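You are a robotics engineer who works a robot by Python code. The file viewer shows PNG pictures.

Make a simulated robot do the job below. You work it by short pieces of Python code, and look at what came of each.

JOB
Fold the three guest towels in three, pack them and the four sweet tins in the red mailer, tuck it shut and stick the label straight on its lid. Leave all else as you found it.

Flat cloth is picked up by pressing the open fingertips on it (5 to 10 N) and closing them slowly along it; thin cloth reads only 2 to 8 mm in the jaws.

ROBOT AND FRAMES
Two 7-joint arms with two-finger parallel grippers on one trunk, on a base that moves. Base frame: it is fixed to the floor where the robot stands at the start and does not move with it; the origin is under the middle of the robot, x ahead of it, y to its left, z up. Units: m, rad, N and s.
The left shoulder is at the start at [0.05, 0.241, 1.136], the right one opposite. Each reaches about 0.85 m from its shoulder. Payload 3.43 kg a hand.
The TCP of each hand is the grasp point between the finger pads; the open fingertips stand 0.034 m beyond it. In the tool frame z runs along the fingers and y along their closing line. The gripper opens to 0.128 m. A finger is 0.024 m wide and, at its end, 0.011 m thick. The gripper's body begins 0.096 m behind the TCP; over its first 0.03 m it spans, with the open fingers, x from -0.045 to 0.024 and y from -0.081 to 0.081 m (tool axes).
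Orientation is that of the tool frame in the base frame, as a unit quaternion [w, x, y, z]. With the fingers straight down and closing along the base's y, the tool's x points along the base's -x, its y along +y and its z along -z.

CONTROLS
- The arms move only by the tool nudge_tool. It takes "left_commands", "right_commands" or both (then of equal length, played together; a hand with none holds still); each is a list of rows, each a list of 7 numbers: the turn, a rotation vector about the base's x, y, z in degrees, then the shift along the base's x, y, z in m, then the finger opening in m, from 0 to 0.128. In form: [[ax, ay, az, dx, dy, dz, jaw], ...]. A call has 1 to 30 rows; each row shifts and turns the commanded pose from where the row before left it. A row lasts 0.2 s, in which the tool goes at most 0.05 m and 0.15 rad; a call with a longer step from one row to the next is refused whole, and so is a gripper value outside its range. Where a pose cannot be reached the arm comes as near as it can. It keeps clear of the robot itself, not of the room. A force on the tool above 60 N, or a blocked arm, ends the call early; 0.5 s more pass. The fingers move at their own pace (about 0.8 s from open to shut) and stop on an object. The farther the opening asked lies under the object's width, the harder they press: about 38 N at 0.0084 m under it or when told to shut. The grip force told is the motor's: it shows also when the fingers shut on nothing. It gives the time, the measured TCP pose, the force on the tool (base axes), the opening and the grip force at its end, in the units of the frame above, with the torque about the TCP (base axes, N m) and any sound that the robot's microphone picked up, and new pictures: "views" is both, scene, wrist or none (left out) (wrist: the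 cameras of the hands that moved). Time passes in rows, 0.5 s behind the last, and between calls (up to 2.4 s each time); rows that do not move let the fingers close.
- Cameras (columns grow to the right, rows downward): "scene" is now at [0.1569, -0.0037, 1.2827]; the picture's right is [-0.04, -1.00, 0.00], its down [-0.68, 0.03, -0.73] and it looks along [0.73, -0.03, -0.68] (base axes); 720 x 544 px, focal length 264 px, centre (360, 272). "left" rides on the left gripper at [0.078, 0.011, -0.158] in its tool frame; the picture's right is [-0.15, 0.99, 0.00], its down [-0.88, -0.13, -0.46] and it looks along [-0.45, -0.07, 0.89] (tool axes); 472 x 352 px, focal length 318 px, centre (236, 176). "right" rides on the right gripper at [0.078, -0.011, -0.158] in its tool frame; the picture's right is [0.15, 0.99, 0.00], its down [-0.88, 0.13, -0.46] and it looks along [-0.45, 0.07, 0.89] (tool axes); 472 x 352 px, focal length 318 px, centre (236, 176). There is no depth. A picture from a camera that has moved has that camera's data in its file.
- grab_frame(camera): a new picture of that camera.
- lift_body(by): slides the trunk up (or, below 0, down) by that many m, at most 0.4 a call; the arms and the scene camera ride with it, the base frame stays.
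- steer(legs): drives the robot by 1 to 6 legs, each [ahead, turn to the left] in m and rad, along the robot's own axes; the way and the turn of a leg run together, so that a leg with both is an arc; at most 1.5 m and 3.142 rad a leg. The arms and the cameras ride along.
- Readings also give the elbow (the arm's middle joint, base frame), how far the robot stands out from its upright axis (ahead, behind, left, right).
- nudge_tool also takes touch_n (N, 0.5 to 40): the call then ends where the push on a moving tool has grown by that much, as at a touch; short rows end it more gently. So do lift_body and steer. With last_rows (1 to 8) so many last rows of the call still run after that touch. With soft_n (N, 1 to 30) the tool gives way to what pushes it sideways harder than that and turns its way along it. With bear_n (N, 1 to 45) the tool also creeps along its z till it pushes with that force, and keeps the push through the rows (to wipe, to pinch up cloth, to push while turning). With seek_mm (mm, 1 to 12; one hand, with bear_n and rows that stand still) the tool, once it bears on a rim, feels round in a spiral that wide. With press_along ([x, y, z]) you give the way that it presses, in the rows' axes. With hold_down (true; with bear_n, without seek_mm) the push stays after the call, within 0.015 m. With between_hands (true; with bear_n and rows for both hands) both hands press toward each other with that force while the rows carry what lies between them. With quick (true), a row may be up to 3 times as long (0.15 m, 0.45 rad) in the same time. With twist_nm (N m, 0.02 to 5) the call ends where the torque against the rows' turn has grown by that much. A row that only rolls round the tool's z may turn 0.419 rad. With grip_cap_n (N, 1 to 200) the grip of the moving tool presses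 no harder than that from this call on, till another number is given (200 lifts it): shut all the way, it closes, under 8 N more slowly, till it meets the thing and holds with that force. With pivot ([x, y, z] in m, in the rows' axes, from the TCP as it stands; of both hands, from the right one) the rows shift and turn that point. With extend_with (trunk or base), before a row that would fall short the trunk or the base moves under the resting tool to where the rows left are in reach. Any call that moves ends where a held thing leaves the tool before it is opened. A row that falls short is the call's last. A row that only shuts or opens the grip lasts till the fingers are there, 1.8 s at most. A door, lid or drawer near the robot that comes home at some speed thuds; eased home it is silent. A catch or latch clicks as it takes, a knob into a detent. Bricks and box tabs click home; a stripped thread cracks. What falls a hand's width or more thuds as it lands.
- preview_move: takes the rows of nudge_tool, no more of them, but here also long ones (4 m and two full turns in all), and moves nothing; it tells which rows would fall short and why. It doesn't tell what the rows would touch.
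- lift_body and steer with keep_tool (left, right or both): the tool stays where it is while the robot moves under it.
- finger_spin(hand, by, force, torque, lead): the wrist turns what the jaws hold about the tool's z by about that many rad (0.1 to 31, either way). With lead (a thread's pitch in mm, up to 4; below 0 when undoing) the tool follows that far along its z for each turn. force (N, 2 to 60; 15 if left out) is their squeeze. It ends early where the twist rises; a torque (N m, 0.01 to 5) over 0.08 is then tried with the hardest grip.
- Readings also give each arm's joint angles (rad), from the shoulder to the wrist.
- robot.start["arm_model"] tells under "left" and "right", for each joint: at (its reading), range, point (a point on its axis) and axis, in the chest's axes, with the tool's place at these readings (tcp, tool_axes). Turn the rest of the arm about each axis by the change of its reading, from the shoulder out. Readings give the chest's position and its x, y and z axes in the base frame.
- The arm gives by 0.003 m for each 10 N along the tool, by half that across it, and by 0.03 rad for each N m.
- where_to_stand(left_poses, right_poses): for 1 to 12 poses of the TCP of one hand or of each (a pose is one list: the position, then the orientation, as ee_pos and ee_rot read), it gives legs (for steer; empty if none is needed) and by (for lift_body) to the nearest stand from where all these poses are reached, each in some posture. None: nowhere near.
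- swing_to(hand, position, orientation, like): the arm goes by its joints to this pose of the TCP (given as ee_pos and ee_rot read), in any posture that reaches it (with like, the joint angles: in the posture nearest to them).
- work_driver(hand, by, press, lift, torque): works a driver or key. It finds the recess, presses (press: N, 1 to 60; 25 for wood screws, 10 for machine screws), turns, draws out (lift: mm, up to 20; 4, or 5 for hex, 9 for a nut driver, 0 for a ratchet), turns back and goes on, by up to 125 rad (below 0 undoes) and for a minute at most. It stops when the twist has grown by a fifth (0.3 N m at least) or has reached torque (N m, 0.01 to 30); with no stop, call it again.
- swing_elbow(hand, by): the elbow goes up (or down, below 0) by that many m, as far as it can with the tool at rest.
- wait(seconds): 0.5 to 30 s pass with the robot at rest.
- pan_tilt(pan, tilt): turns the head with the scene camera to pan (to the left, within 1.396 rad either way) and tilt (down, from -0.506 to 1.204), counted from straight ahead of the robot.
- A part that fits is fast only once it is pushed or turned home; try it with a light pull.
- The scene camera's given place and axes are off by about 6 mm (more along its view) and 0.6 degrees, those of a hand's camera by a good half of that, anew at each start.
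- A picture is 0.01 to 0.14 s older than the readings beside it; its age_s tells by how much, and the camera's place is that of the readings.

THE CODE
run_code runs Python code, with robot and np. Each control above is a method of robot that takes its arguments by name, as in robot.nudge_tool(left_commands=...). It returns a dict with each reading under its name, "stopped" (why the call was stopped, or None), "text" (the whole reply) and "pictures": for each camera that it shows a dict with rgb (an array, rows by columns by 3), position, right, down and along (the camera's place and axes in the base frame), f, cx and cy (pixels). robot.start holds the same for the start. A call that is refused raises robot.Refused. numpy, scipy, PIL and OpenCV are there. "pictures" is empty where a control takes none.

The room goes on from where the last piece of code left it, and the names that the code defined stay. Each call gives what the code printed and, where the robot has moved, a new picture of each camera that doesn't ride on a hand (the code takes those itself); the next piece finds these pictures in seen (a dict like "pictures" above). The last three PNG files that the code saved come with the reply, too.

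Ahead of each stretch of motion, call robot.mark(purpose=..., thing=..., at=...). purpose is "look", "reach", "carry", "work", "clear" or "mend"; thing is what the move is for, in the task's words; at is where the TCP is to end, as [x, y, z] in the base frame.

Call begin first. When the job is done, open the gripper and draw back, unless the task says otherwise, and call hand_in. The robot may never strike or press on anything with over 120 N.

Request:
begin()

```text
The code runs in /workdir/runs/start0.
t: 0.0
left_ee_pos: [0.5047, 0.0611, 0.9396]
left_ee_rot: [0.0, -0.003, 1.0, -0.001]
left_wrist_force: [0.0, 0.0, 0.0]
left_torque: [0.0, 0.0, 0.0]
left_opening: 0.128
left_finger_force: 0.1
left_joint angles: [1.513, 0.302, -1.361, 1.41, -1.656, 1.751, -2.042]
left_elbow: [0.351, 0.315, 1.123]
right_ee_pos: [0.2972, -0.2245, 1.0123]
right_ee_rot: [0.0, 0.0, 1.0, 0.001]
right_wrist_force: [0.0, 0.0, 0.0]
right_torque: [0.0, 0.0, 0.0]
right_opening: 0.128
right_finger_force: 0.1
right_joint angles: [-0.288, 2.349, 0.592, 2.351, -0.895, 1.19, -2.145]
right_elbow: [0.13, -0.454, 1.348]
trunk travel left (down, up): [-0.308, 0.093]
robot x, y, heading: [0.0002, -0.0, 0.002]
stands out: [0.55, 0.28, 0.38, 0.52]
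chest position: [-0.0, 0.0, 1.1363]
chest axes: [[1.0, 0.0, 0.0], [0.0, 1.0, 0.0], [0.0, 0.0, 1.0]]
head pan, tilt: [-0.044, 0.752]
at 0 s; pictures: scene
```

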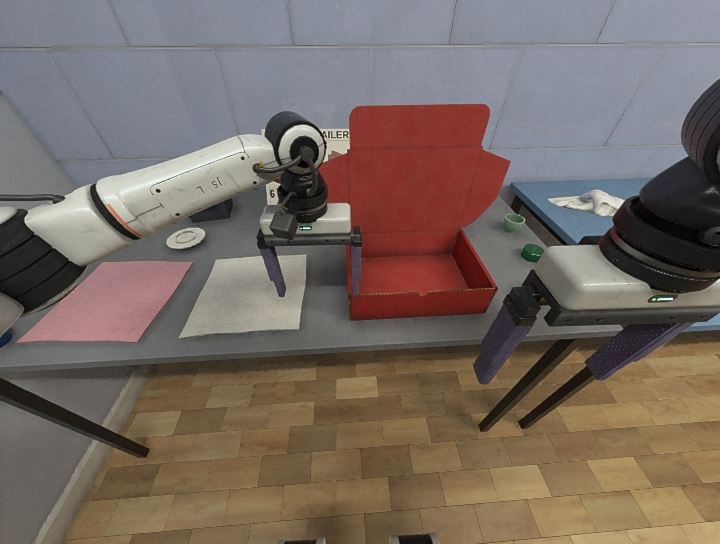

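```python
from PIL import Image
import json
print(robot.start.keys())
for k,v in robot.start.items():
    if k not in('pictures','text'): print(k, v)
def save(p,name,scale=1,box=None):
    im=Image.fromarray(p['rgb'])
    if box: im=im.crop(box)
    if scale!=1: im=im.resize((int(im.width*scale),int(im.height*scale)),Image.LANCZOS)
    im.save(name)
P={}
for c in ['scene','left','right']:
    r=robot.grab_frame(camera=c)
    P[c]=r['pictures'][c]
    print({k:v for k,v in P[c].items() if k!='rgb'})
    save(P[c],c+'.png',2)
```

```text
dict_keys(['stopped', 'text', 't', 'left_ee_pos', 'left_ee_rot', 'left_wrist_force', 'left_torque', 'left_opening', 'left_finger_force', 'left_joint angles', 'left_elbow', 'right_ee_pos', 'right_ee_rot', 'right_wrist_force', 'right_torque', 'right_opening', 'right_finger_force', 'right_joint angles', 'right_elbow', 'trunk travel left (down, up)', 'robot x, y, heading', 'stands out', 'chest position', 'chest axes', 'head pan, tilt', 'pictures', 'arm_model'])
stopped None
t 0.0
left_ee_pos [0.5047, 0.0611, 0.9396]
left_ee_rot [0.0, -0.003, 1.0, -0.001]
left_wrist_force [0.0, 0.0, 0.0]
left_torque [0.0, 0.0, 0.0]
left_opening 0.128
left_finger_force 0.1
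left_joint angles [1.513, 0.302, -1.361, 1.41, -1.656, 1.751, -2.042]
left_elbow [0.351, 0.315, 1.123]
right_ee_pos [0.2972, -0.2245, 1.0123]
right_ee_rot [0.0, 0.0, 1.0, 0.001]
right_wrist_force [0.0, 0.0, 0.0]
right_torque [0.0, 0.0, 0.0]
right_opening 0.128
right_finger_force 0.1
right_joint angles [-0.288, 2.349, 0.592, 2.351, -0.895, 1.19, -2.145]
right_elbow [0.13, -0.454, 1.348]
trunk travel left (down, up) [-0.308, 0.093]
robot x, y, heading [0.0002, -0.0, 0.002]
stands out [0.55, 0.28, 0.38, 0.52]
chest position [-0.0, 0.0, 1.1363]
chest axes [[1.0, 0.0, 0.0], [0.0, 1.0, 0.0], [0.0, 0.0, 1.0]]
head pan, tilt [-0.044, 0.752]
arm_model {'left': {'at': [1.5139, 0.30281, -1.36136, 1.41075, -1.65562, 1.75004, -2.04134], 'range': [[-1.15192, 2.96706], [-0.40143, 2.56563], [-2.56563, 2.56563], [0.03491, 2.51327], [-2.86234, 2.86234], [-2.00713, 2.00713], [-3.00197, 3.00197]], 'point': [[0.05, 0.1768, 0.0], [0.05, 0.2412, 0.0], [0.1386, 0.2689, -0.0051], [0.3515, 0.3149, -0.013], [0.4126, 0.2399, 0.0026], [0.5047, 0.0615, 0.0393], [0.5047, 0.0614, -0.0157]], 'axis': [[0.0, -1.0, 0.0], [0.0569, 0.0, 0.9984], [-0.953, -0.2982, 0.0543], [0.0062, -0.1985, -0.9801], [-0.4511, 0.8742, -0.1799], [0.8887, 0.4585, -0.0007], [-0.0001, 0.0018, 1.0]], 'slides': [False, False, False, False, False, False, False], 'tcp': [0.5047, 0.0611, -0.1967], 'tool_axes': [[-1.0, -0.0057, -0.0001], [-0.0057, 1.0, -0.0018], [0.0001, -0.0018, -1.0]]}, 'right': {'at': [-0.28798, 2.34939, 0.59202, 2.35166, -0.89535, 1.18962, -2.14571], 'range': [[-1.15192, 2.96706], [-0.40143, 2.56563], [-2.56563, 2.56563], [0.03491, 2.51327], [-2.86234, 2.86234], [-2.00713, 2.00713], [-3.00197, 3.00197]], 'point': [[0.05, -0.1767, 0.0], [0.05, -0.2411, 0.0], [0.0685, -0.3074, 0.0626], [0.13, -0.454, 0.2116], [0.1941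, -0.3838, 0.1877], [0.2971, -0.2248, 0.112], [0.2971, -0.2247, 0.057]], 'axis': [[0.0, -1.0, 0.0], [-0.9588, 0.0, 0.284], [0.1994, -0.7119, 0.6733], [-0.3672, 0.5828, 0.7249], [0.505, 0.7794, -0.3708], [-0.8392, 0.5438, 0.0003], [0.0005, 0.0012, -1.0]], 'slides': [False, False, False, False, False, False, False], 'tcp': [0.2972, -0.2245, -0.124], 'tool_axes': [[-1.0, 0.0001, -0.0005], [0.0001, 1.0, 0.0012], [0.0005, 0.0012, -1.0]]}}
{'position': array([ 0.1569, -0.0037,  1.2827]), 'right': array([-0.0428, -0.9991,  0.    ]), 'down': array([-0.6831,  0.0293, -0.7297]), 'along': array([ 0.729 , -0.0312, -0.6838]), 'f': 263.7, 'cx': 360.0, 'cy': 272.0, 'age_s': 0.031}
{'position': array([0.4283, 0.0718, 1.0982]), 'right': array([ 0.1414,  0.9899, -0.0016]), 'down': array([ 0.8815, -0.1252,  0.4552]), 'along': array([ 0.4505, -0.0658, -0.8904]), 'f': 317.5, 'cx': 236.0, 'cy': 176.0, 'age_s': 0.021}
{'position': array([ 0.2198, -0.238 ,  1.1715]), 'right': array([-0.1457,  0.9893,  0.0013]), 'down': array([0.8808, 0.1292, 0.4555]), 'along': array([ 0.4504,  0.0675, -0.8902]), 'f': 317.5, 'cx': 236.0, 'cy': 176.0, 'age_s': 0.014}
at 0 s; pictures: scene.png, left.png, right.png
```

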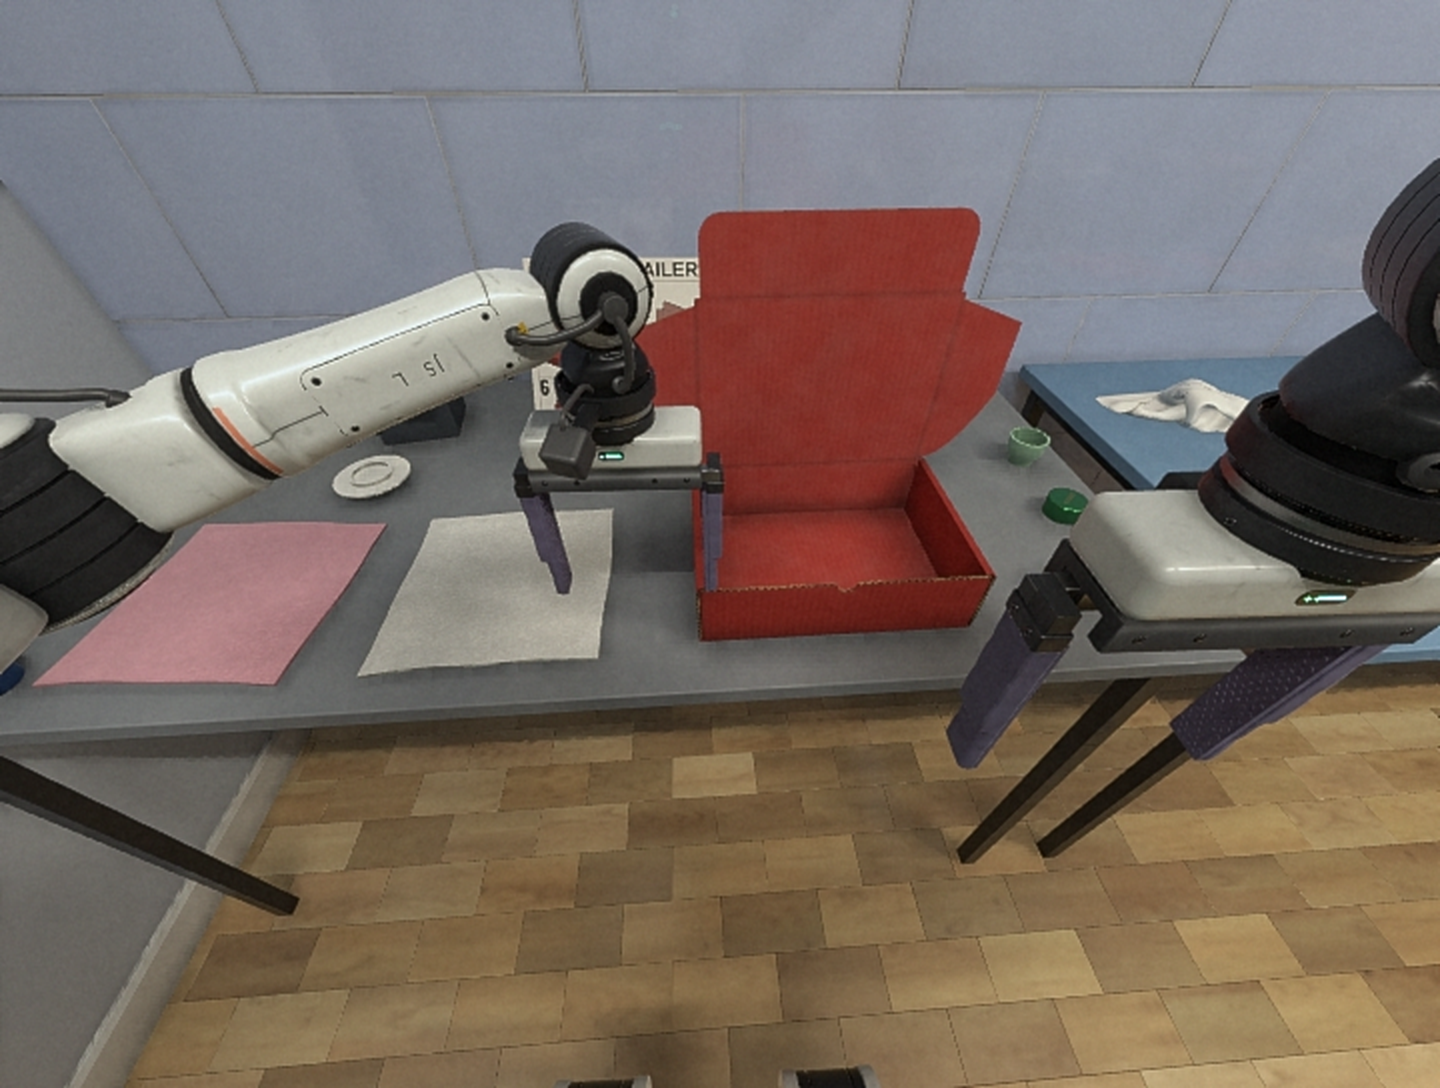

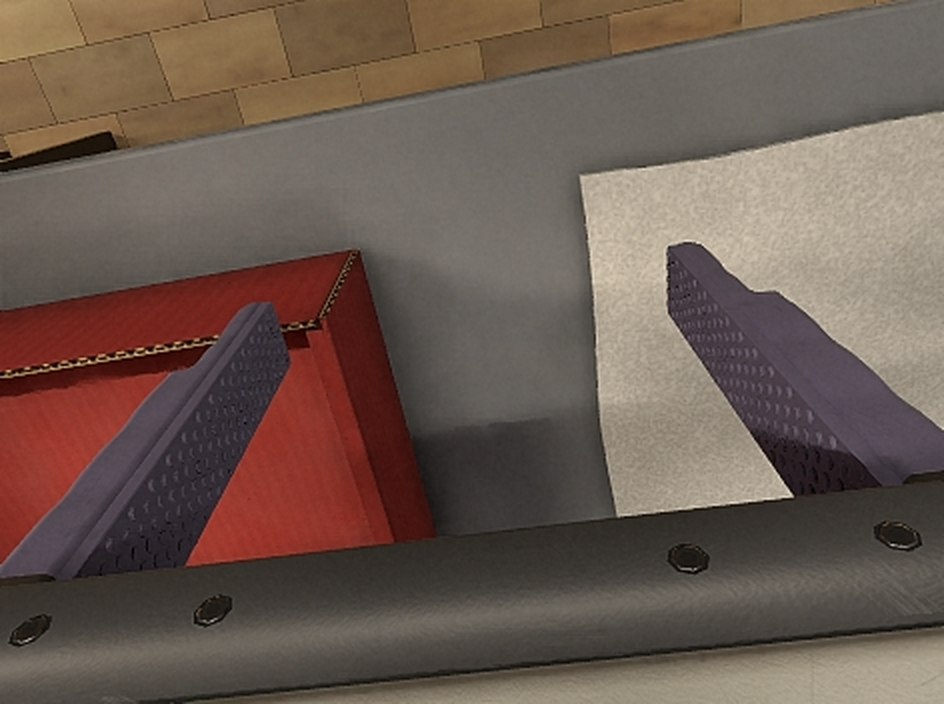

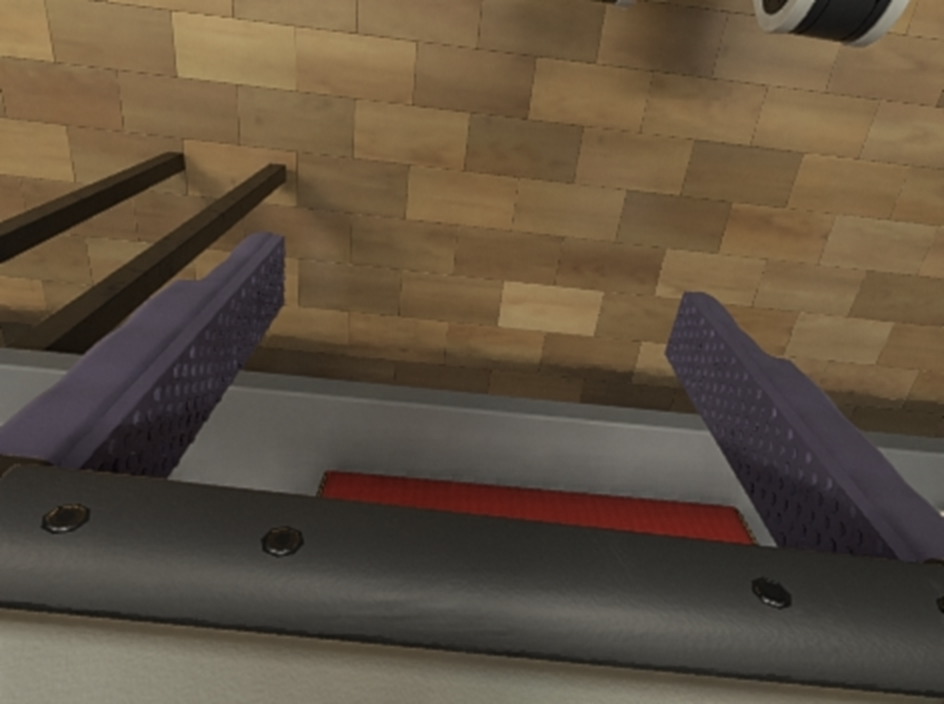

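```python
robot.mark(purpose="look",thing="towels, tins and label",at=[0.5047,0.0611,0.9396])
r=robot.pan_tilt(pan=0.75,tilt=0.7)
A=r['pictures']['scene']; save(A,'a.png',2)
print({k:v for k,v in A.items() if k!='rgb'})
r=robot.pan_tilt(pan=-0.7,tilt=0.7)
B=r['pictures']['scene']; save(B,'b.png',2)
print({k:v for k,v in B.items() if k!='rgb'})
```

```text
{'position': array([0.1355, 0.0608, 1.2873]), 'right': array([ 0.68  , -0.7332,  0.    ]), 'down': array([-0.4732, -0.4389, -0.7638]), 'along': array([ 0.56  ,  0.5194, -0.6455]), 'f': 263.7, 'cx': 360.0, 'cy': 272.0, 'age_s': 0.022}
{'position': array([ 0.1384, -0.0576,  1.2874]), 'right': array([-0.6439, -0.7651,  0.    ]), 'down': array([-0.4927,  0.4146, -0.7651]), 'along': array([ 0.5854, -0.4926, -0.6439]), 'f': 263.7, 'cx': 360.0, 'cy': 272.0, 'age_s': 0.018}
at 4 s; pictures: scene, a.png, b.png
```

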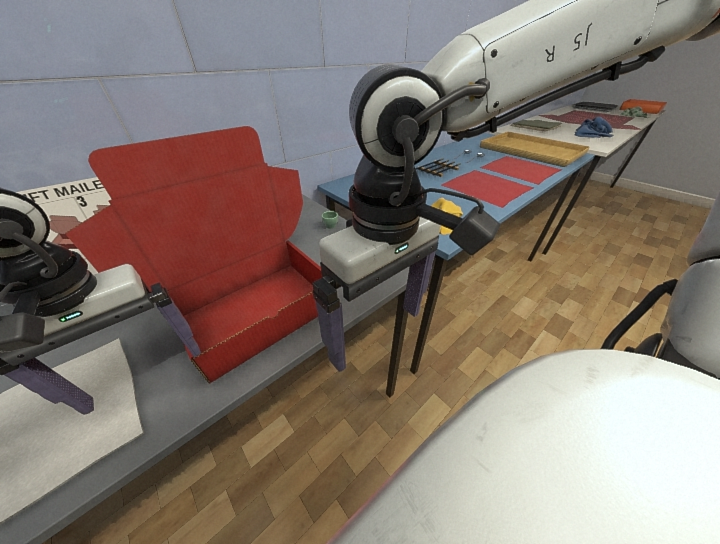

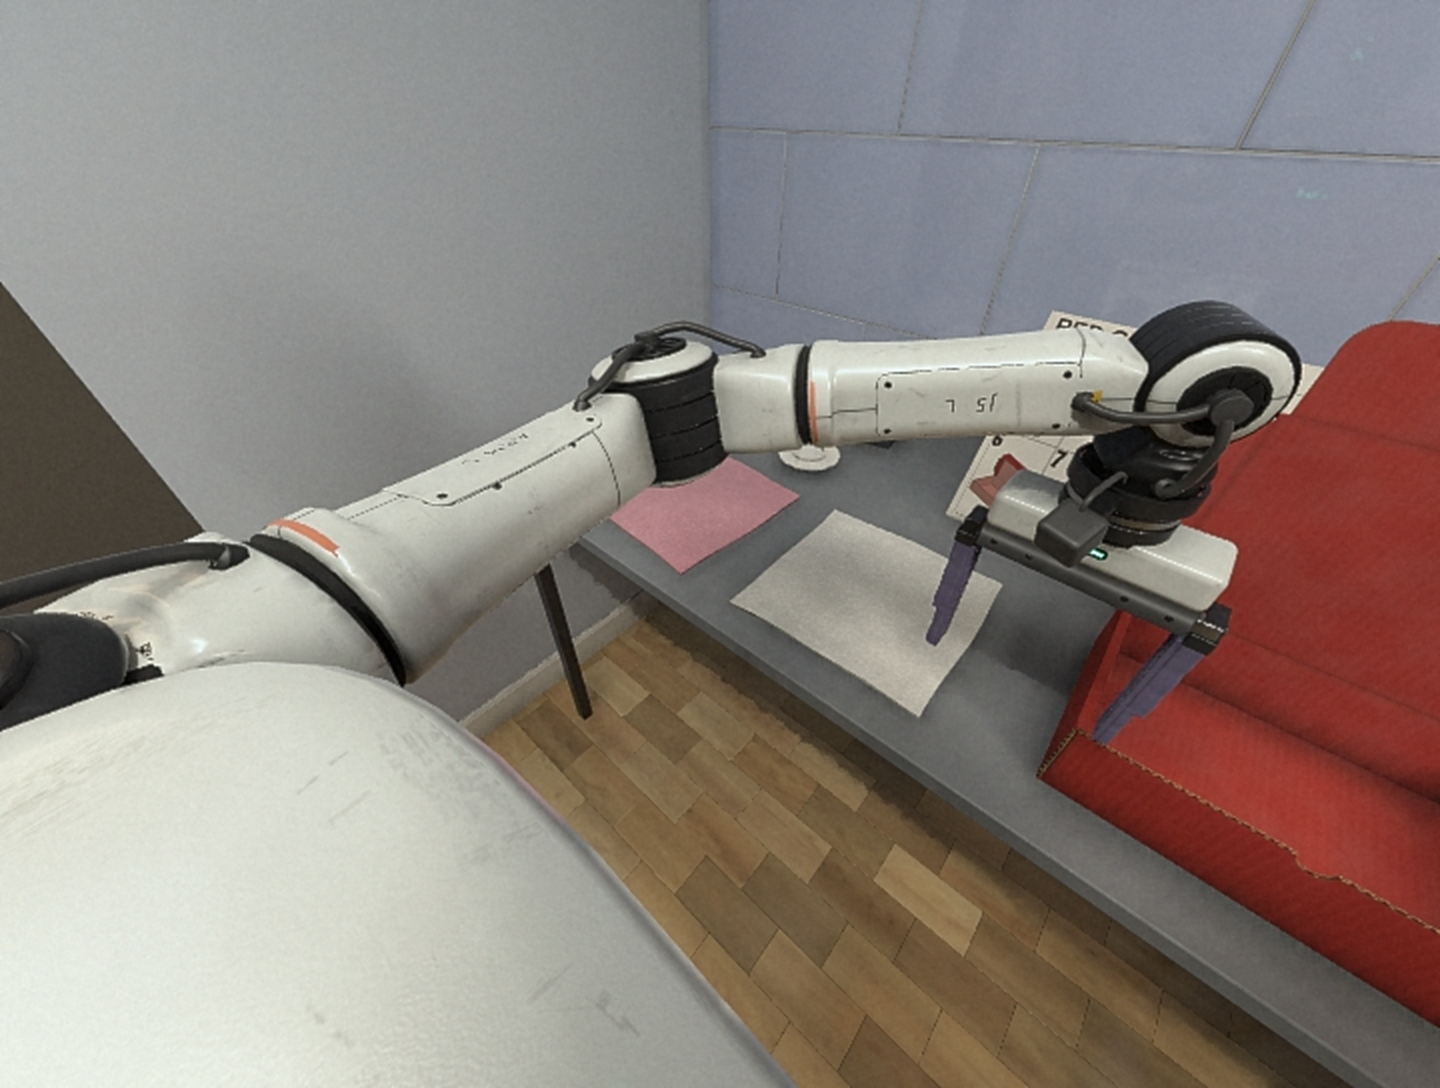

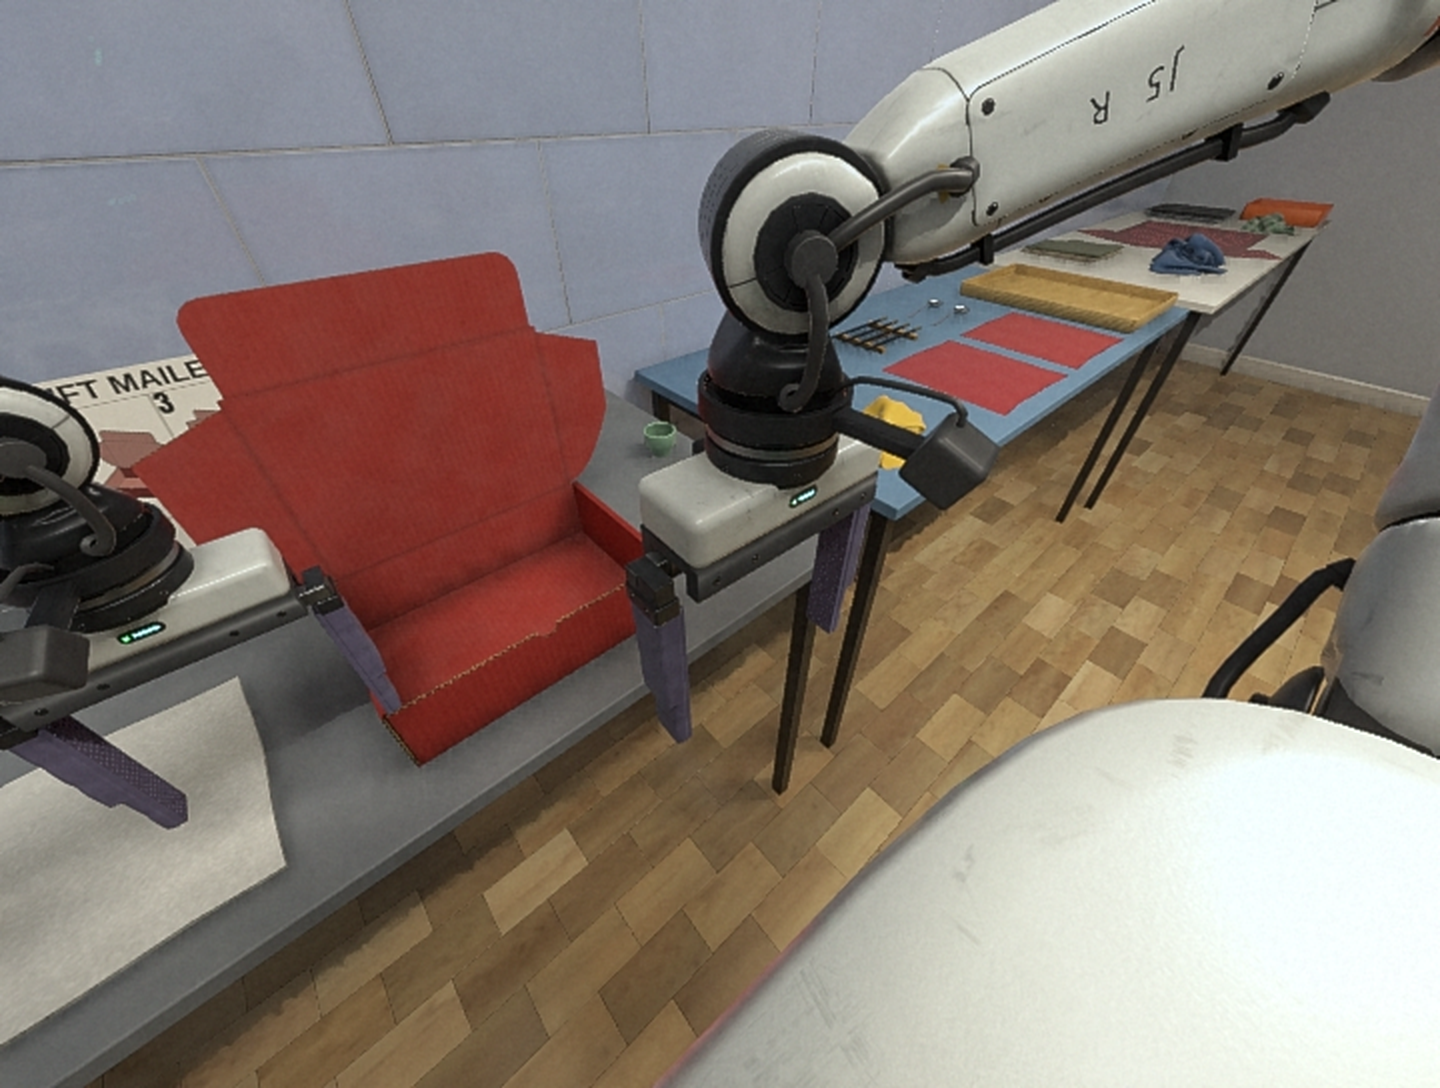

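```python
def ray(p,u,v):
    d=np.array(p['along'])+np.array(p['right'])*(u-p['cx'])/p['f']+np.array(p['down'])*(v-p['cy'])/p['f']
    return np.array(p['position']),d/np.linalg.norm(d)
def onz(p,u,v,z):
    o,d=ray(p,u,v); return o+d*(z-o[2])/d[2]
def tri(*obs):
    A_=np.zeros((3,3));b=np.zeros(3);R=[]
    for p,u,v in obs:
        o,d=ray(p,u,v);M=np.eye(3)-np.outer(d,d);A_+=M;b+=M@o;R.append((M,o))
    x=np.linalg.solve(A_,b)
    return x,[round(float(np.linalg.norm(M@(x-o))),4) for M,o in R]
def proj(p,X):
    d=np.array(X)-np.array(p['position']); z=d@p['along']
    return np.array([p['cx']+p['f']*(d@p['right'])/z,p['cy']+p['f']*(d@p['down'])/z])
np.set_printoptions(precision=4,suppress=True,linewidth=160)
S0=P['scene'];L0=P['left'];R0=P['right']
print(tri((S0,299,328.7),(L0,290,87.5),(A,460,358),(B,143,432.5)))
print('box near-left bottom',tri((S0,351,320),(L0,178.5,125),(A,519,388),(B,210,383)))
print('box near-left top',tri((S0,350,296),(L0,160,163),(A,540,365)))
print('box near-right bottom',tri((S0,485,313),(R0,163,236)))
save(S0,'a.png',4,(320,90,560,340))
save(S0,'b.png',4,(0,180,320,380))
```

```text
(array([0.4949, 0.1131, 0.8025]), [0.001, 0.0014, 0.0009, 0.0005])
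box near-left bottom (array([0.5171, 0.0018, 0.7964]), [0.0009, 0.0005, 0.0011, 0.0003])
box near-left top (array([0.5202, 0.0002, 0.8766]), [0.0016, 0.0012, 0.0004])
box near-right bottom (array([ 0.5117, -0.2988,  0.8117]), [0.0009, 0.0009])
at 4 s; pictures: a.png, b.png
```

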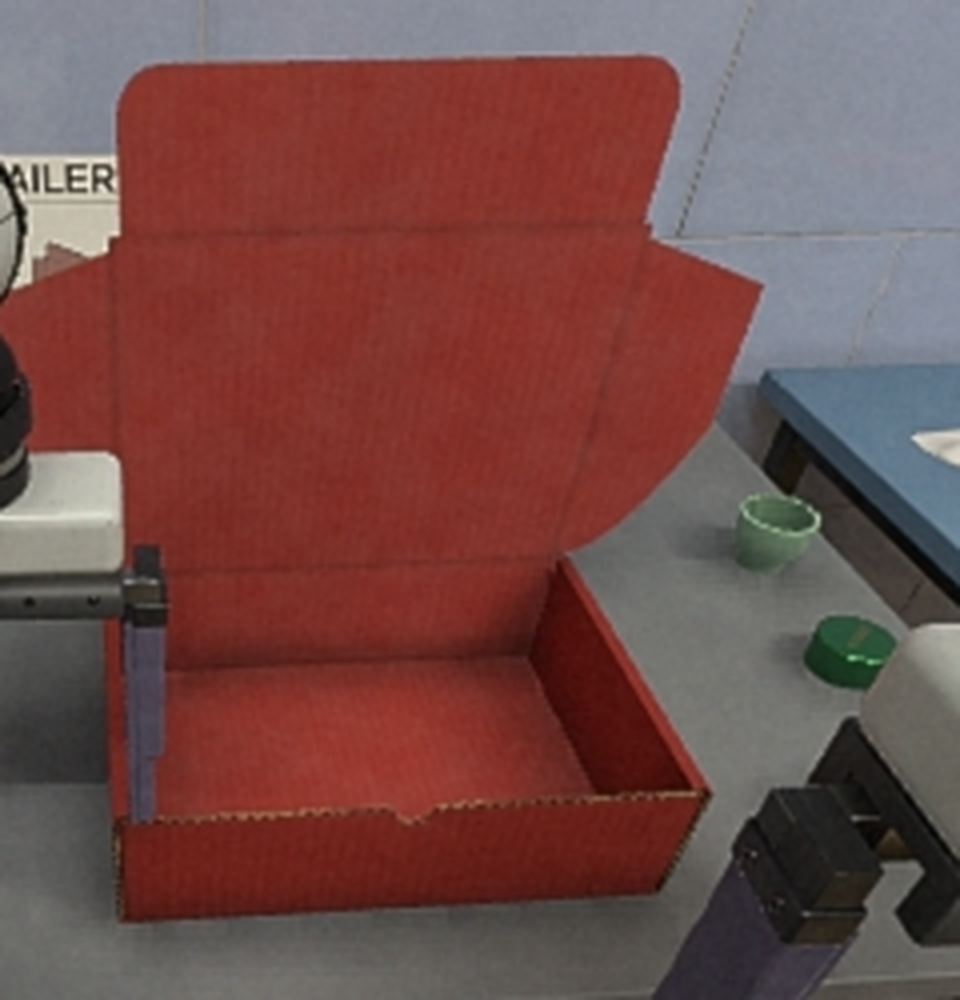

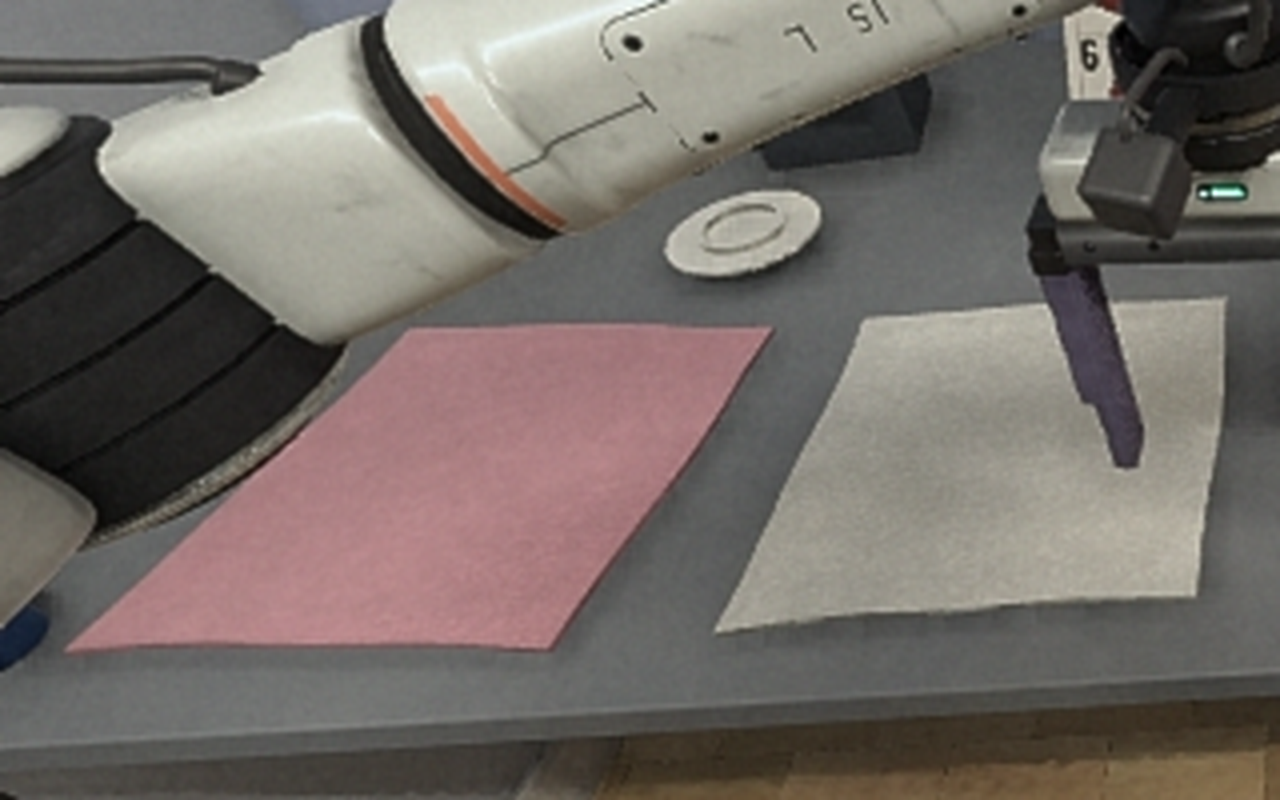

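```python
from scipy.spatial.transform import Rotation as Rot, Slerp
ST={'r':robot.start}
def upd(r):
    ST['r']=r; return r
def pos(h): return np.array(ST['r'][h+'_ee_pos'])
def q2R(q): return Rot.from_quat([q[1],q[2],q[3],q[0]])
def R2q(R):
    q=R.as_quat(); return [q[3],q[0],q[1],q[2]]
def rot(h): return q2R(ST['r'][h+'_ee_rot'])
def show(r,keys=('ee_pos','ee_rot','wrist_force','opening','finger_force','elbow'),hands=('left','right')):
    print('t',r.get('t'),'stopped:',r['stopped'])
    for h in hands:
        print(' ',h,{k:r.get(h+'_'+k) for k in keys})
    for l in r['text'].split('\n'):
        if not l.startswith(('left_','right_','t:','chest','stands','head','trunk','robot x')): print('  |',l)
for u,v in [(0,372),(200,358),(480,345),(570,340)]:
    print(onz(S0,u,v,0.798))
for u,v in [(16.5,343),(138,342),(193,262),(102,262),(179,338),(299,329),(306.5,254.5),(216,259.5),(3,339),(186,238),(532,251),(514,231)]:
    print((u,v),onz(S0,u,v,0.80))
r=robot.preview_move(left_commands=[[0,0,0,-0.2,0.15,0.01,0.128],[0,0,0,-0.06,0.12,-0.13,0.128]],right_commands=[[0,0,0,-0.02,-0.05,-0.09,0.128],[0,0,0,-0.03,-0.05,-0.1,0.128]])
print(r['text'])
```

```text
[0.4235 0.6744 0.798 ]
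[0.4367 0.3037 0.798 ]
[ 0.4417 -0.2651  0.798 ]
[ 0.4453 -0.4591  0.798 ]
(16.5, 343) [0.4864 0.6972 0.8   ]
(138, 342) [0.478  0.4461 0.8   ]
(193, 262) [0.7322 0.438  0.8   ]
(102, 262) [0.7431 0.6917 0.8   ]
(179, 338) [0.4842 0.3651 0.8   ]
(299, 329) [0.496  0.1146 0.8   ]
(306.5, 254.5) [0.7518 0.1251 0.8   ]
(216, 259.5) [0.7404 0.3777 0.8   ]
(3, 339) [0.4975 0.7343 0.8   ]
(186, 238) [0.8488 0.5073 0.8   ]
(532, 251) [ 0.7397 -0.5323  0.8   ]
(514, 231) [ 0.8426 -0.5278  0.8   ]
left hand would fall short: row 2 (row 2: joint 4 at its end (1 is at the shoulder); short by 0.07 m and 0.0 rad; another posture of the arm reaches the last pose; with extend_with the robot looks for a place from which the rows are in reach)
right hand would fall short: row 2 (row 2: joint 4 at its end (1 is at the shoulder); short by 0.087 m and 0.0 rad; another posture of the arm reaches the last pose; with extend_with the robot looks for a place from which the rows are in reach)
at 4 s; pictures: scene
```

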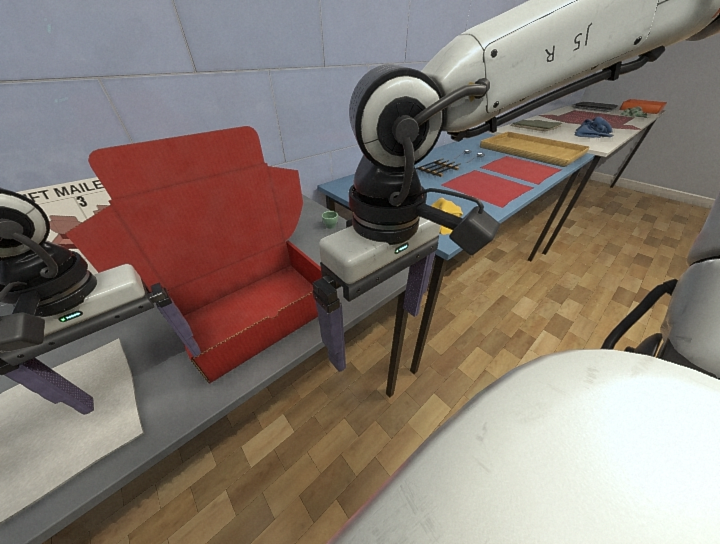

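```python
AM=robot.start['arm_model']
def fk(h,q,chest=None):
    m=AM[h]; R=np.eye(3); t=np.zeros(3); pts=[]; axs=[]
    for i in range(7):
        p=R@np.array(m['point'][i])+t; a=R@np.array(m['axis'][i]); a=a/np.linalg.norm(a)
        pts.append(p); axs.append(a)
        Ri=Rot.from_rotvec(a*(q[i]-m['at'][i])).as_matrix()
        R=Ri@R; t=Ri@(t-p)+p
    tcp=R@np.array(m['tcp'])+t; Rt=R@np.array(m['tool_axes']).T
    return tcp,Rt,np.array(pts),np.array(axs)
print(fk('left',AM['left']['at']))
print(fk('left',[0]*7)[2],fk('left',[0]*7)[0])
for d in ([-0.05,0.2,0.3],[0,0.25,0.33],[-0.1,0.2,0.3]):
    r=robot.preview_move(left_commands=[[0,0,0,*d,0.128]])
    print(r['text'])
r=robot.preview_move(right_commands=[[0,0,0,0.1,-0.05,0.25,0.128]])
print(r['text'], r.keys())
```

```text
(array([ 0.5047,  0.0611, -0.1967]), array([[-1.    , -0.0057,  0.0001],
       [-0.0057,  1.    , -0.0018],
       [-0.0001, -0.0018, -1.    ]]), array([[ 0.05  ,  0.1768,  0.    ],
       [ 0.05  ,  0.2412,  0.    ],
       [ 0.1386,  0.2689, -0.0051],
       [ 0.3515,  0.3149, -0.013 ],
       [ 0.4126,  0.2399,  0.0026],
       [ 0.5047,  0.0615,  0.0393],
       [ 0.5047,  0.0614, -0.0157]]), array([[ 0.    , -1.    ,  0.    ],
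       [ 0.0569,  0.    ,  0.9984],
       [-0.953 , -0.2982,  0.0543],
       [ 0.0062, -0.1985, -0.9801],
       [-0.4511,  0.8742, -0.1799],
       [ 0.8887,  0.4585, -0.0007],
       [-0.0001,  0.0018,  1.    ]]))
[[ 0.05    0.1768  0.    ]
 [ 0.05    0.2412  0.    ]
 [ 0.0499  0.2412 -0.093 ]
 [ 0.07    0.2412 -0.31  ]
 [ 0.05    0.2412 -0.4059]
 [ 0.05    0.2412 -0.61  ]
 [ 0.05    0.2412 -0.665 ]] [ 0.05    0.2412 -0.846 ]
every row is in reach
every row is in reach
every row is in reach
every row is in reach dict_keys(['stopped', 'text', 'every row is in reach', 'pictures'])
at 4 s; pictures: scene
```

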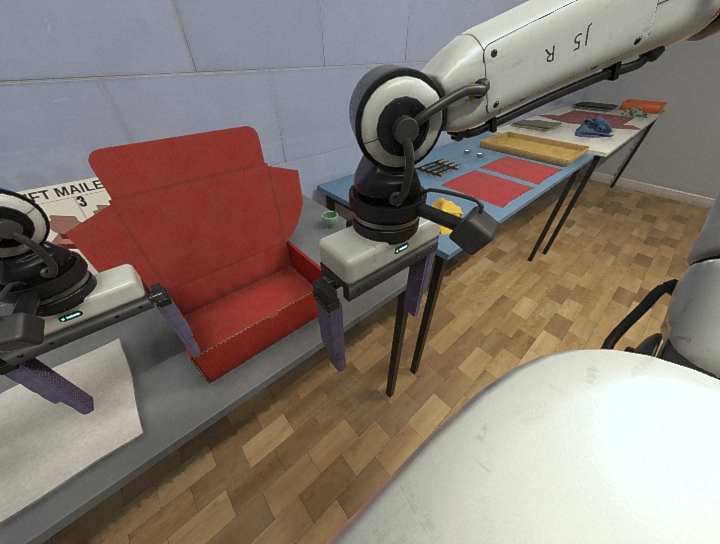

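```python
DOWN=q2R([0,0,1,0])
def ori(yaw=0,pitch=0,roll=0):
    # fingers down, closing along y; then pitch about base y (neg: fingers point forward), roll about base x, then yaw about z
    return Rot.from_euler('z',yaw,degrees=True)*Rot.from_euler('x',roll,degrees=True)*Rot.from_euler('y',pitch,degrees=True)*DOWN
def dense(p0,R0,j0,wps,step=0.04,rstep=0.13):
    """wps: list of (p,R,jaw[,n]) ; returns list of poses"""
    out=[];p=np.array(p0,float);R=R0;j=j0
    for w in wps:
        p1=p if w[0] is None else np.array(w[0],float); R1=R if w[1] is None else w[1]; j1=j if w[2] is None else w[2]
        ang=(R1*R.inv()).magnitude()
        n=max(1,int(np.ceil(np.linalg.norm(p1-p)/step)),int(np.ceil(ang/rstep)))
        if len(w)>3 and w[3]: n=max(w[3],int(np.ceil(np.linalg.norm(p1-p)/0.049)),int(np.ceil(ang/0.148)))
        rv=(R1*R.inv()).as_rotvec()
        for i in range(1,n+1):
            s=i/n; out.append((p+(p1-p)*s,Rot.from_rotvec(rv*s)*R,j+(j1-j)*s))
        p,R,j=p1,R1,j1
    return out
def torows(p0,R0,poses):
    rows=[];p=np.array(p0,float);R=R0
    for p1,R1,j in poses:
        rv=np.degrees((R1*R.inv()).as_rotvec()); d=p1-p
        rows.append([float(x) for x in (*rv,*d,min(0.128,max(0.0,j)))]); p,R=p1,R1
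    return rows
JAW={'left':0.128,'right':0.128}
def build(left=None,right=None,step=0.04,rstep=0.13):
    R={}
    for h,w in (('left',left),('right',right)):
        if w: R[h]=torows(pos(h),rot(h),dense(pos(h),rot(h),JAW[h],w,step,rstep))
    n=max(len(v) for v in R.values())
    for h in R:
        while len(R[h])<n: R[h].append([0,0,0,0,0,0,R[h][-1][6]])
    return R,n
def go(left=None,right=None,step=0.04,rstep=0.13,quiet=False,**kw):
    R,n=build(left,right,step,rstep)
    for i in range(0,n,30):
        a={h+'_commands':v[i:i+30] for h,v in R.items()}
        r=upd(robot.nudge_tool(**a,**kw))
        for h,v in R.items(): JAW[h]=v[i:i+30][-1][6]
        if r['stopped']: break
    if not quiet: show(r,hands=list(R))
    return r
def prev(left=None,right=None,step=0.2,rstep=0.6):
    R,n=build(left,right,step,rstep)
    print(robot.preview_move(**{h+'_commands':v[:30] for h,v in R.items()})['text'])
def grab(c,name=None,scale=2,box=None):
    p=robot.grab_frame(camera=c)['pictures'][c]
    if name: save(p,name,scale,box)
    return p
robot.mark(purpose="look",thing="card, towels, tins and label",at=[0.45,0.27,1.25])
r=go(left=[([0.48,0.12,1.08],None,None),([0.45,0.27,1.25],None,None)],step=0.045)
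r=upd(robot.pan_tilt(pan=0.45,tilt=0.62))
C=r['pictures']['scene']; save(C,'a.png',2)
L1=grab('left','b.png')
```

```text
t 6.0 stopped: None
  left {'ee_pos': [0.4497, 0.2701, 1.2503], 'ee_rot': [0.001, -0.002, 1.0, -0.004], 'wrist_force': [-0.7, -0.1, -1.3], 'opening': 0.128, 'finger_force': 0.1, 'elbow': [0.2151, 0.399, 1.347]}
  | left joints allow a turn about the tool's z of: [0.349, -5.76]
at 8 s; pictures: scene, a.png, b.png
```

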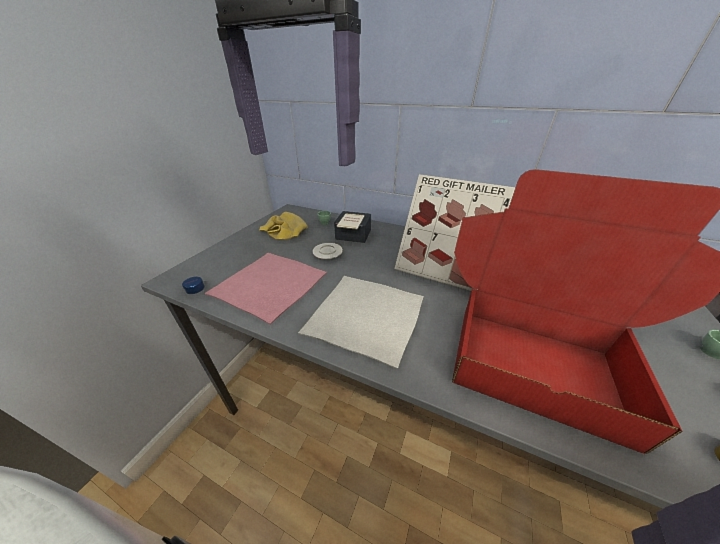

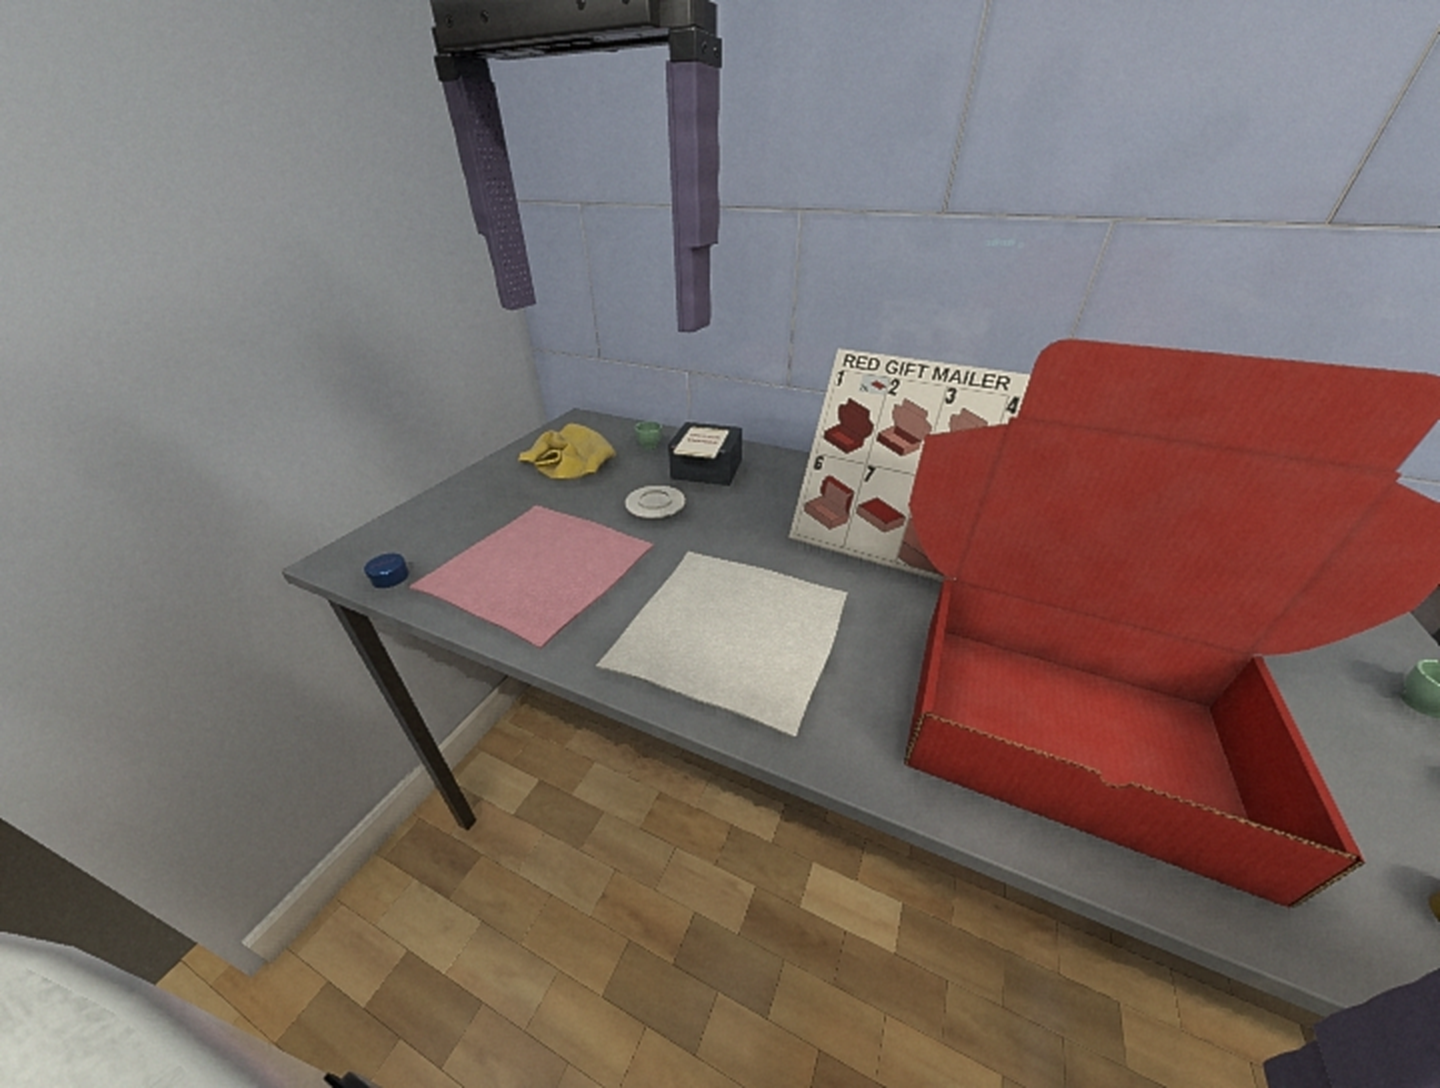

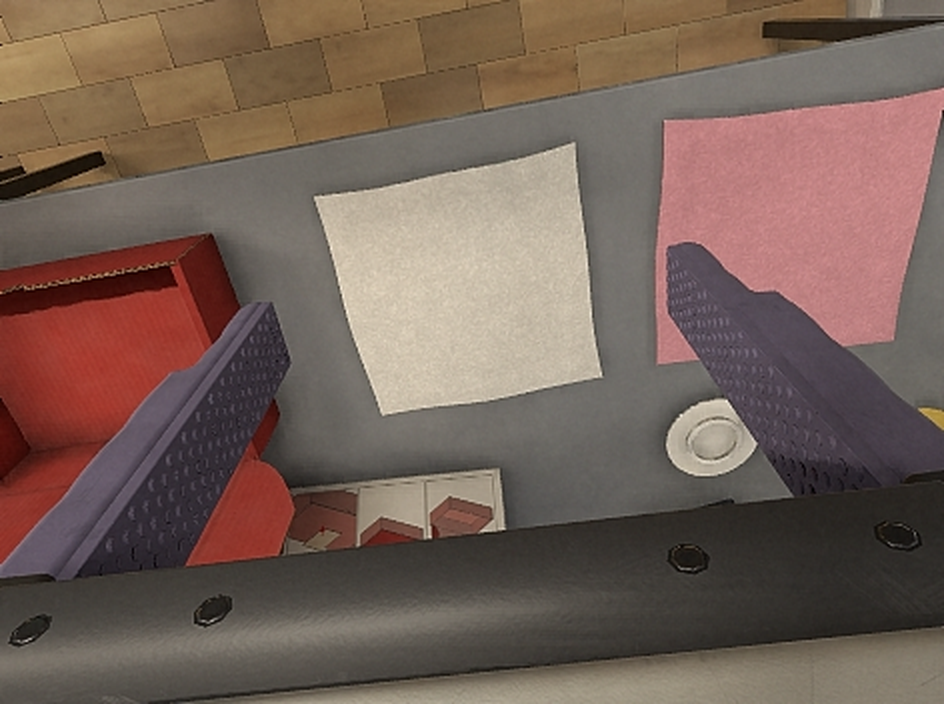

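```python
save(C,'a.png',7,(385,165,525,300))
save(C,'b.png',7,(245,195,385,270))
for u,v in [(283,229),(323,222),(352,236),(193,289),(395,269),(470,290),(142,290),(288,205)]:
    print((u,v),onz(C,u,v,0.80))
```

```text
(283, 229) [0.9207 0.7688 0.8   ]
(323, 222) [1.0525 0.6546 0.8   ]
(352, 236) [0.9906 0.479  0.8   ]
(193, 289) [0.4867 0.7509 0.8   ]
(395, 269) [0.8455 0.2458 0.8   ]
(470, 290) [0.8386 0.0096 0.8   ]
(142, 290) [0.4181 0.8824 0.8   ]
(288, 205) [1.1476 0.9217 0.8   ]
at 8 s; pictures: a.png, b.png
```

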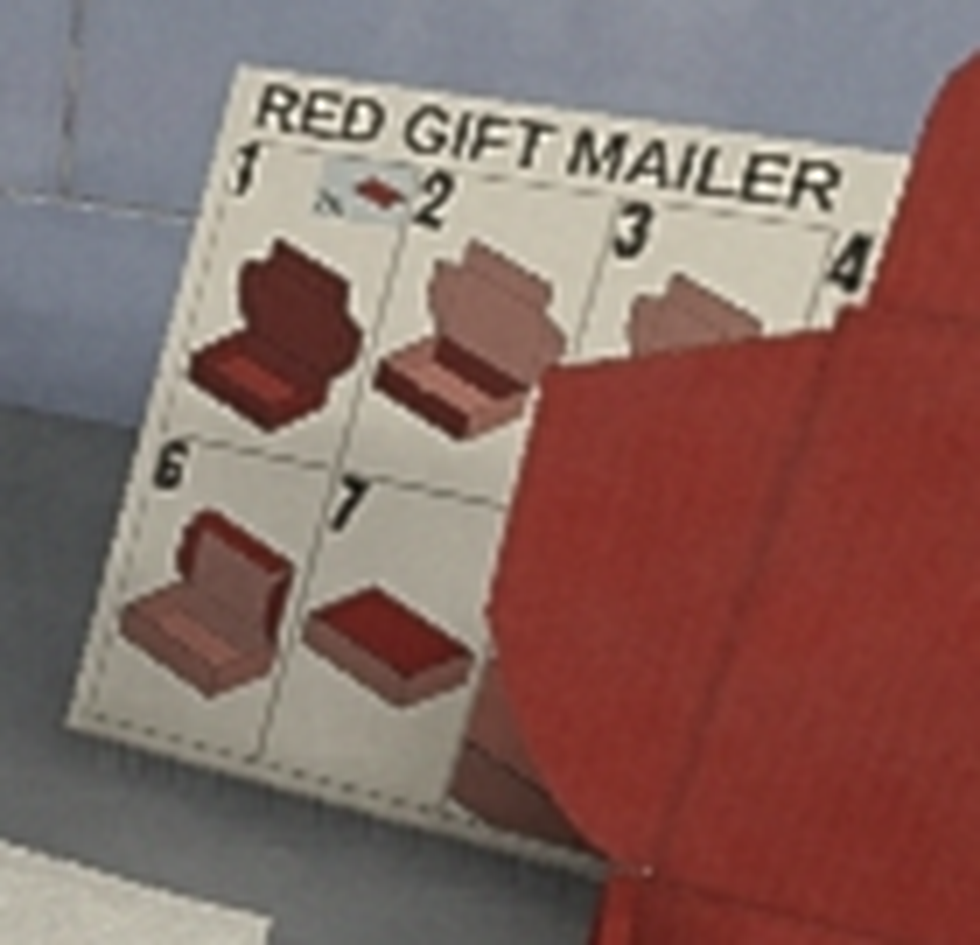

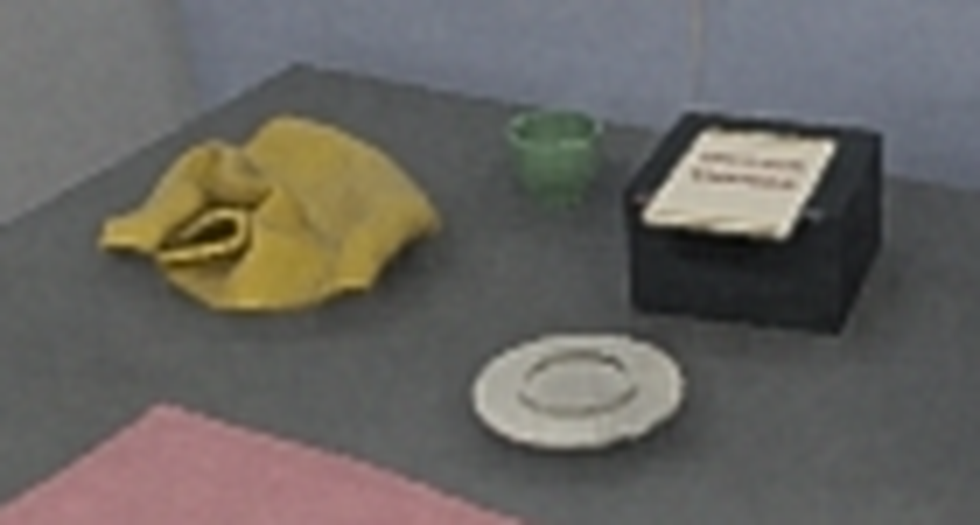

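```python
def pose(p,R): return [float(x) for x in (*p,*R2q(R))]
print('wall',onz(C,125,486,0),onz(C,262,350,0),'leg',onz(C,234,414,0))
W={'nr':tri((C,398,368),(L1,157,98.5)),'nl':tri((C,298.5,332),(L1,287.5,71)),'fl':tri((C,344,276.5),(L1,301,188.5)),'fr':tri((C,424,296),(L1,191,207.5))}
K={'nr':tri((C,270.5,322.5),(L1,332,60.5)),'nl':(onz(C,205.5,293.5,0.802),0),'fl':tri((C,268,253),(L1,447.5,170)),'fr':tri((C,326.5,272.5),(L1,328.5,182.5))}
for d in (W,K):
    for k,v in d.items(): print(k,v)
for x in (0.8,0.9,1.0,1.1):
    r=robot.where_to_stand(left_poses=[pose([x,0.55,0.84],ori(90))],right_poses=[pose([x,0.3,0.84],ori(90))])
    print(x,r['text'])
```

```text
wall [0.074 1.034 0.   ] [0.8139 1.0092 0.    ] leg [ 0.4659  0.865  -0.    ]
nr (array([0.493 , 0.1122, 0.8074]), [0.0025, 0.0025])
nl (array([0.4775, 0.3579, 0.8139]), [0.0011, 0.0011])
fl (array([0.7273, 0.3707, 0.8084]), [0.0011, 0.0011])
fr (array([0.743 , 0.1237, 0.8081]), [0.0, 0.0])
nr (array([0.4702, 0.4361, 0.8173]), [0.0011, 0.0011])
nl (array([0.4871, 0.6969, 0.802 ]), 0)
fl (array([0.7219, 0.67  , 0.8171]), [0.0008, 0.0008])
fr (array([0.7195, 0.4293, 0.8106]), [0.0011, 0.0011])
0.8 legs: [[0.0, 0.895], [0.4802, 0.0], [0.0, -0.895]]
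by: 0.0
0.9 legs: [[0.0, 0.895], [0.4802, 0.0], [0.0, -0.895]]
by: 0.0
1.0 legs: None
by: None
1.1 legs: None
by: None
at 8 s; pictures: scene
```

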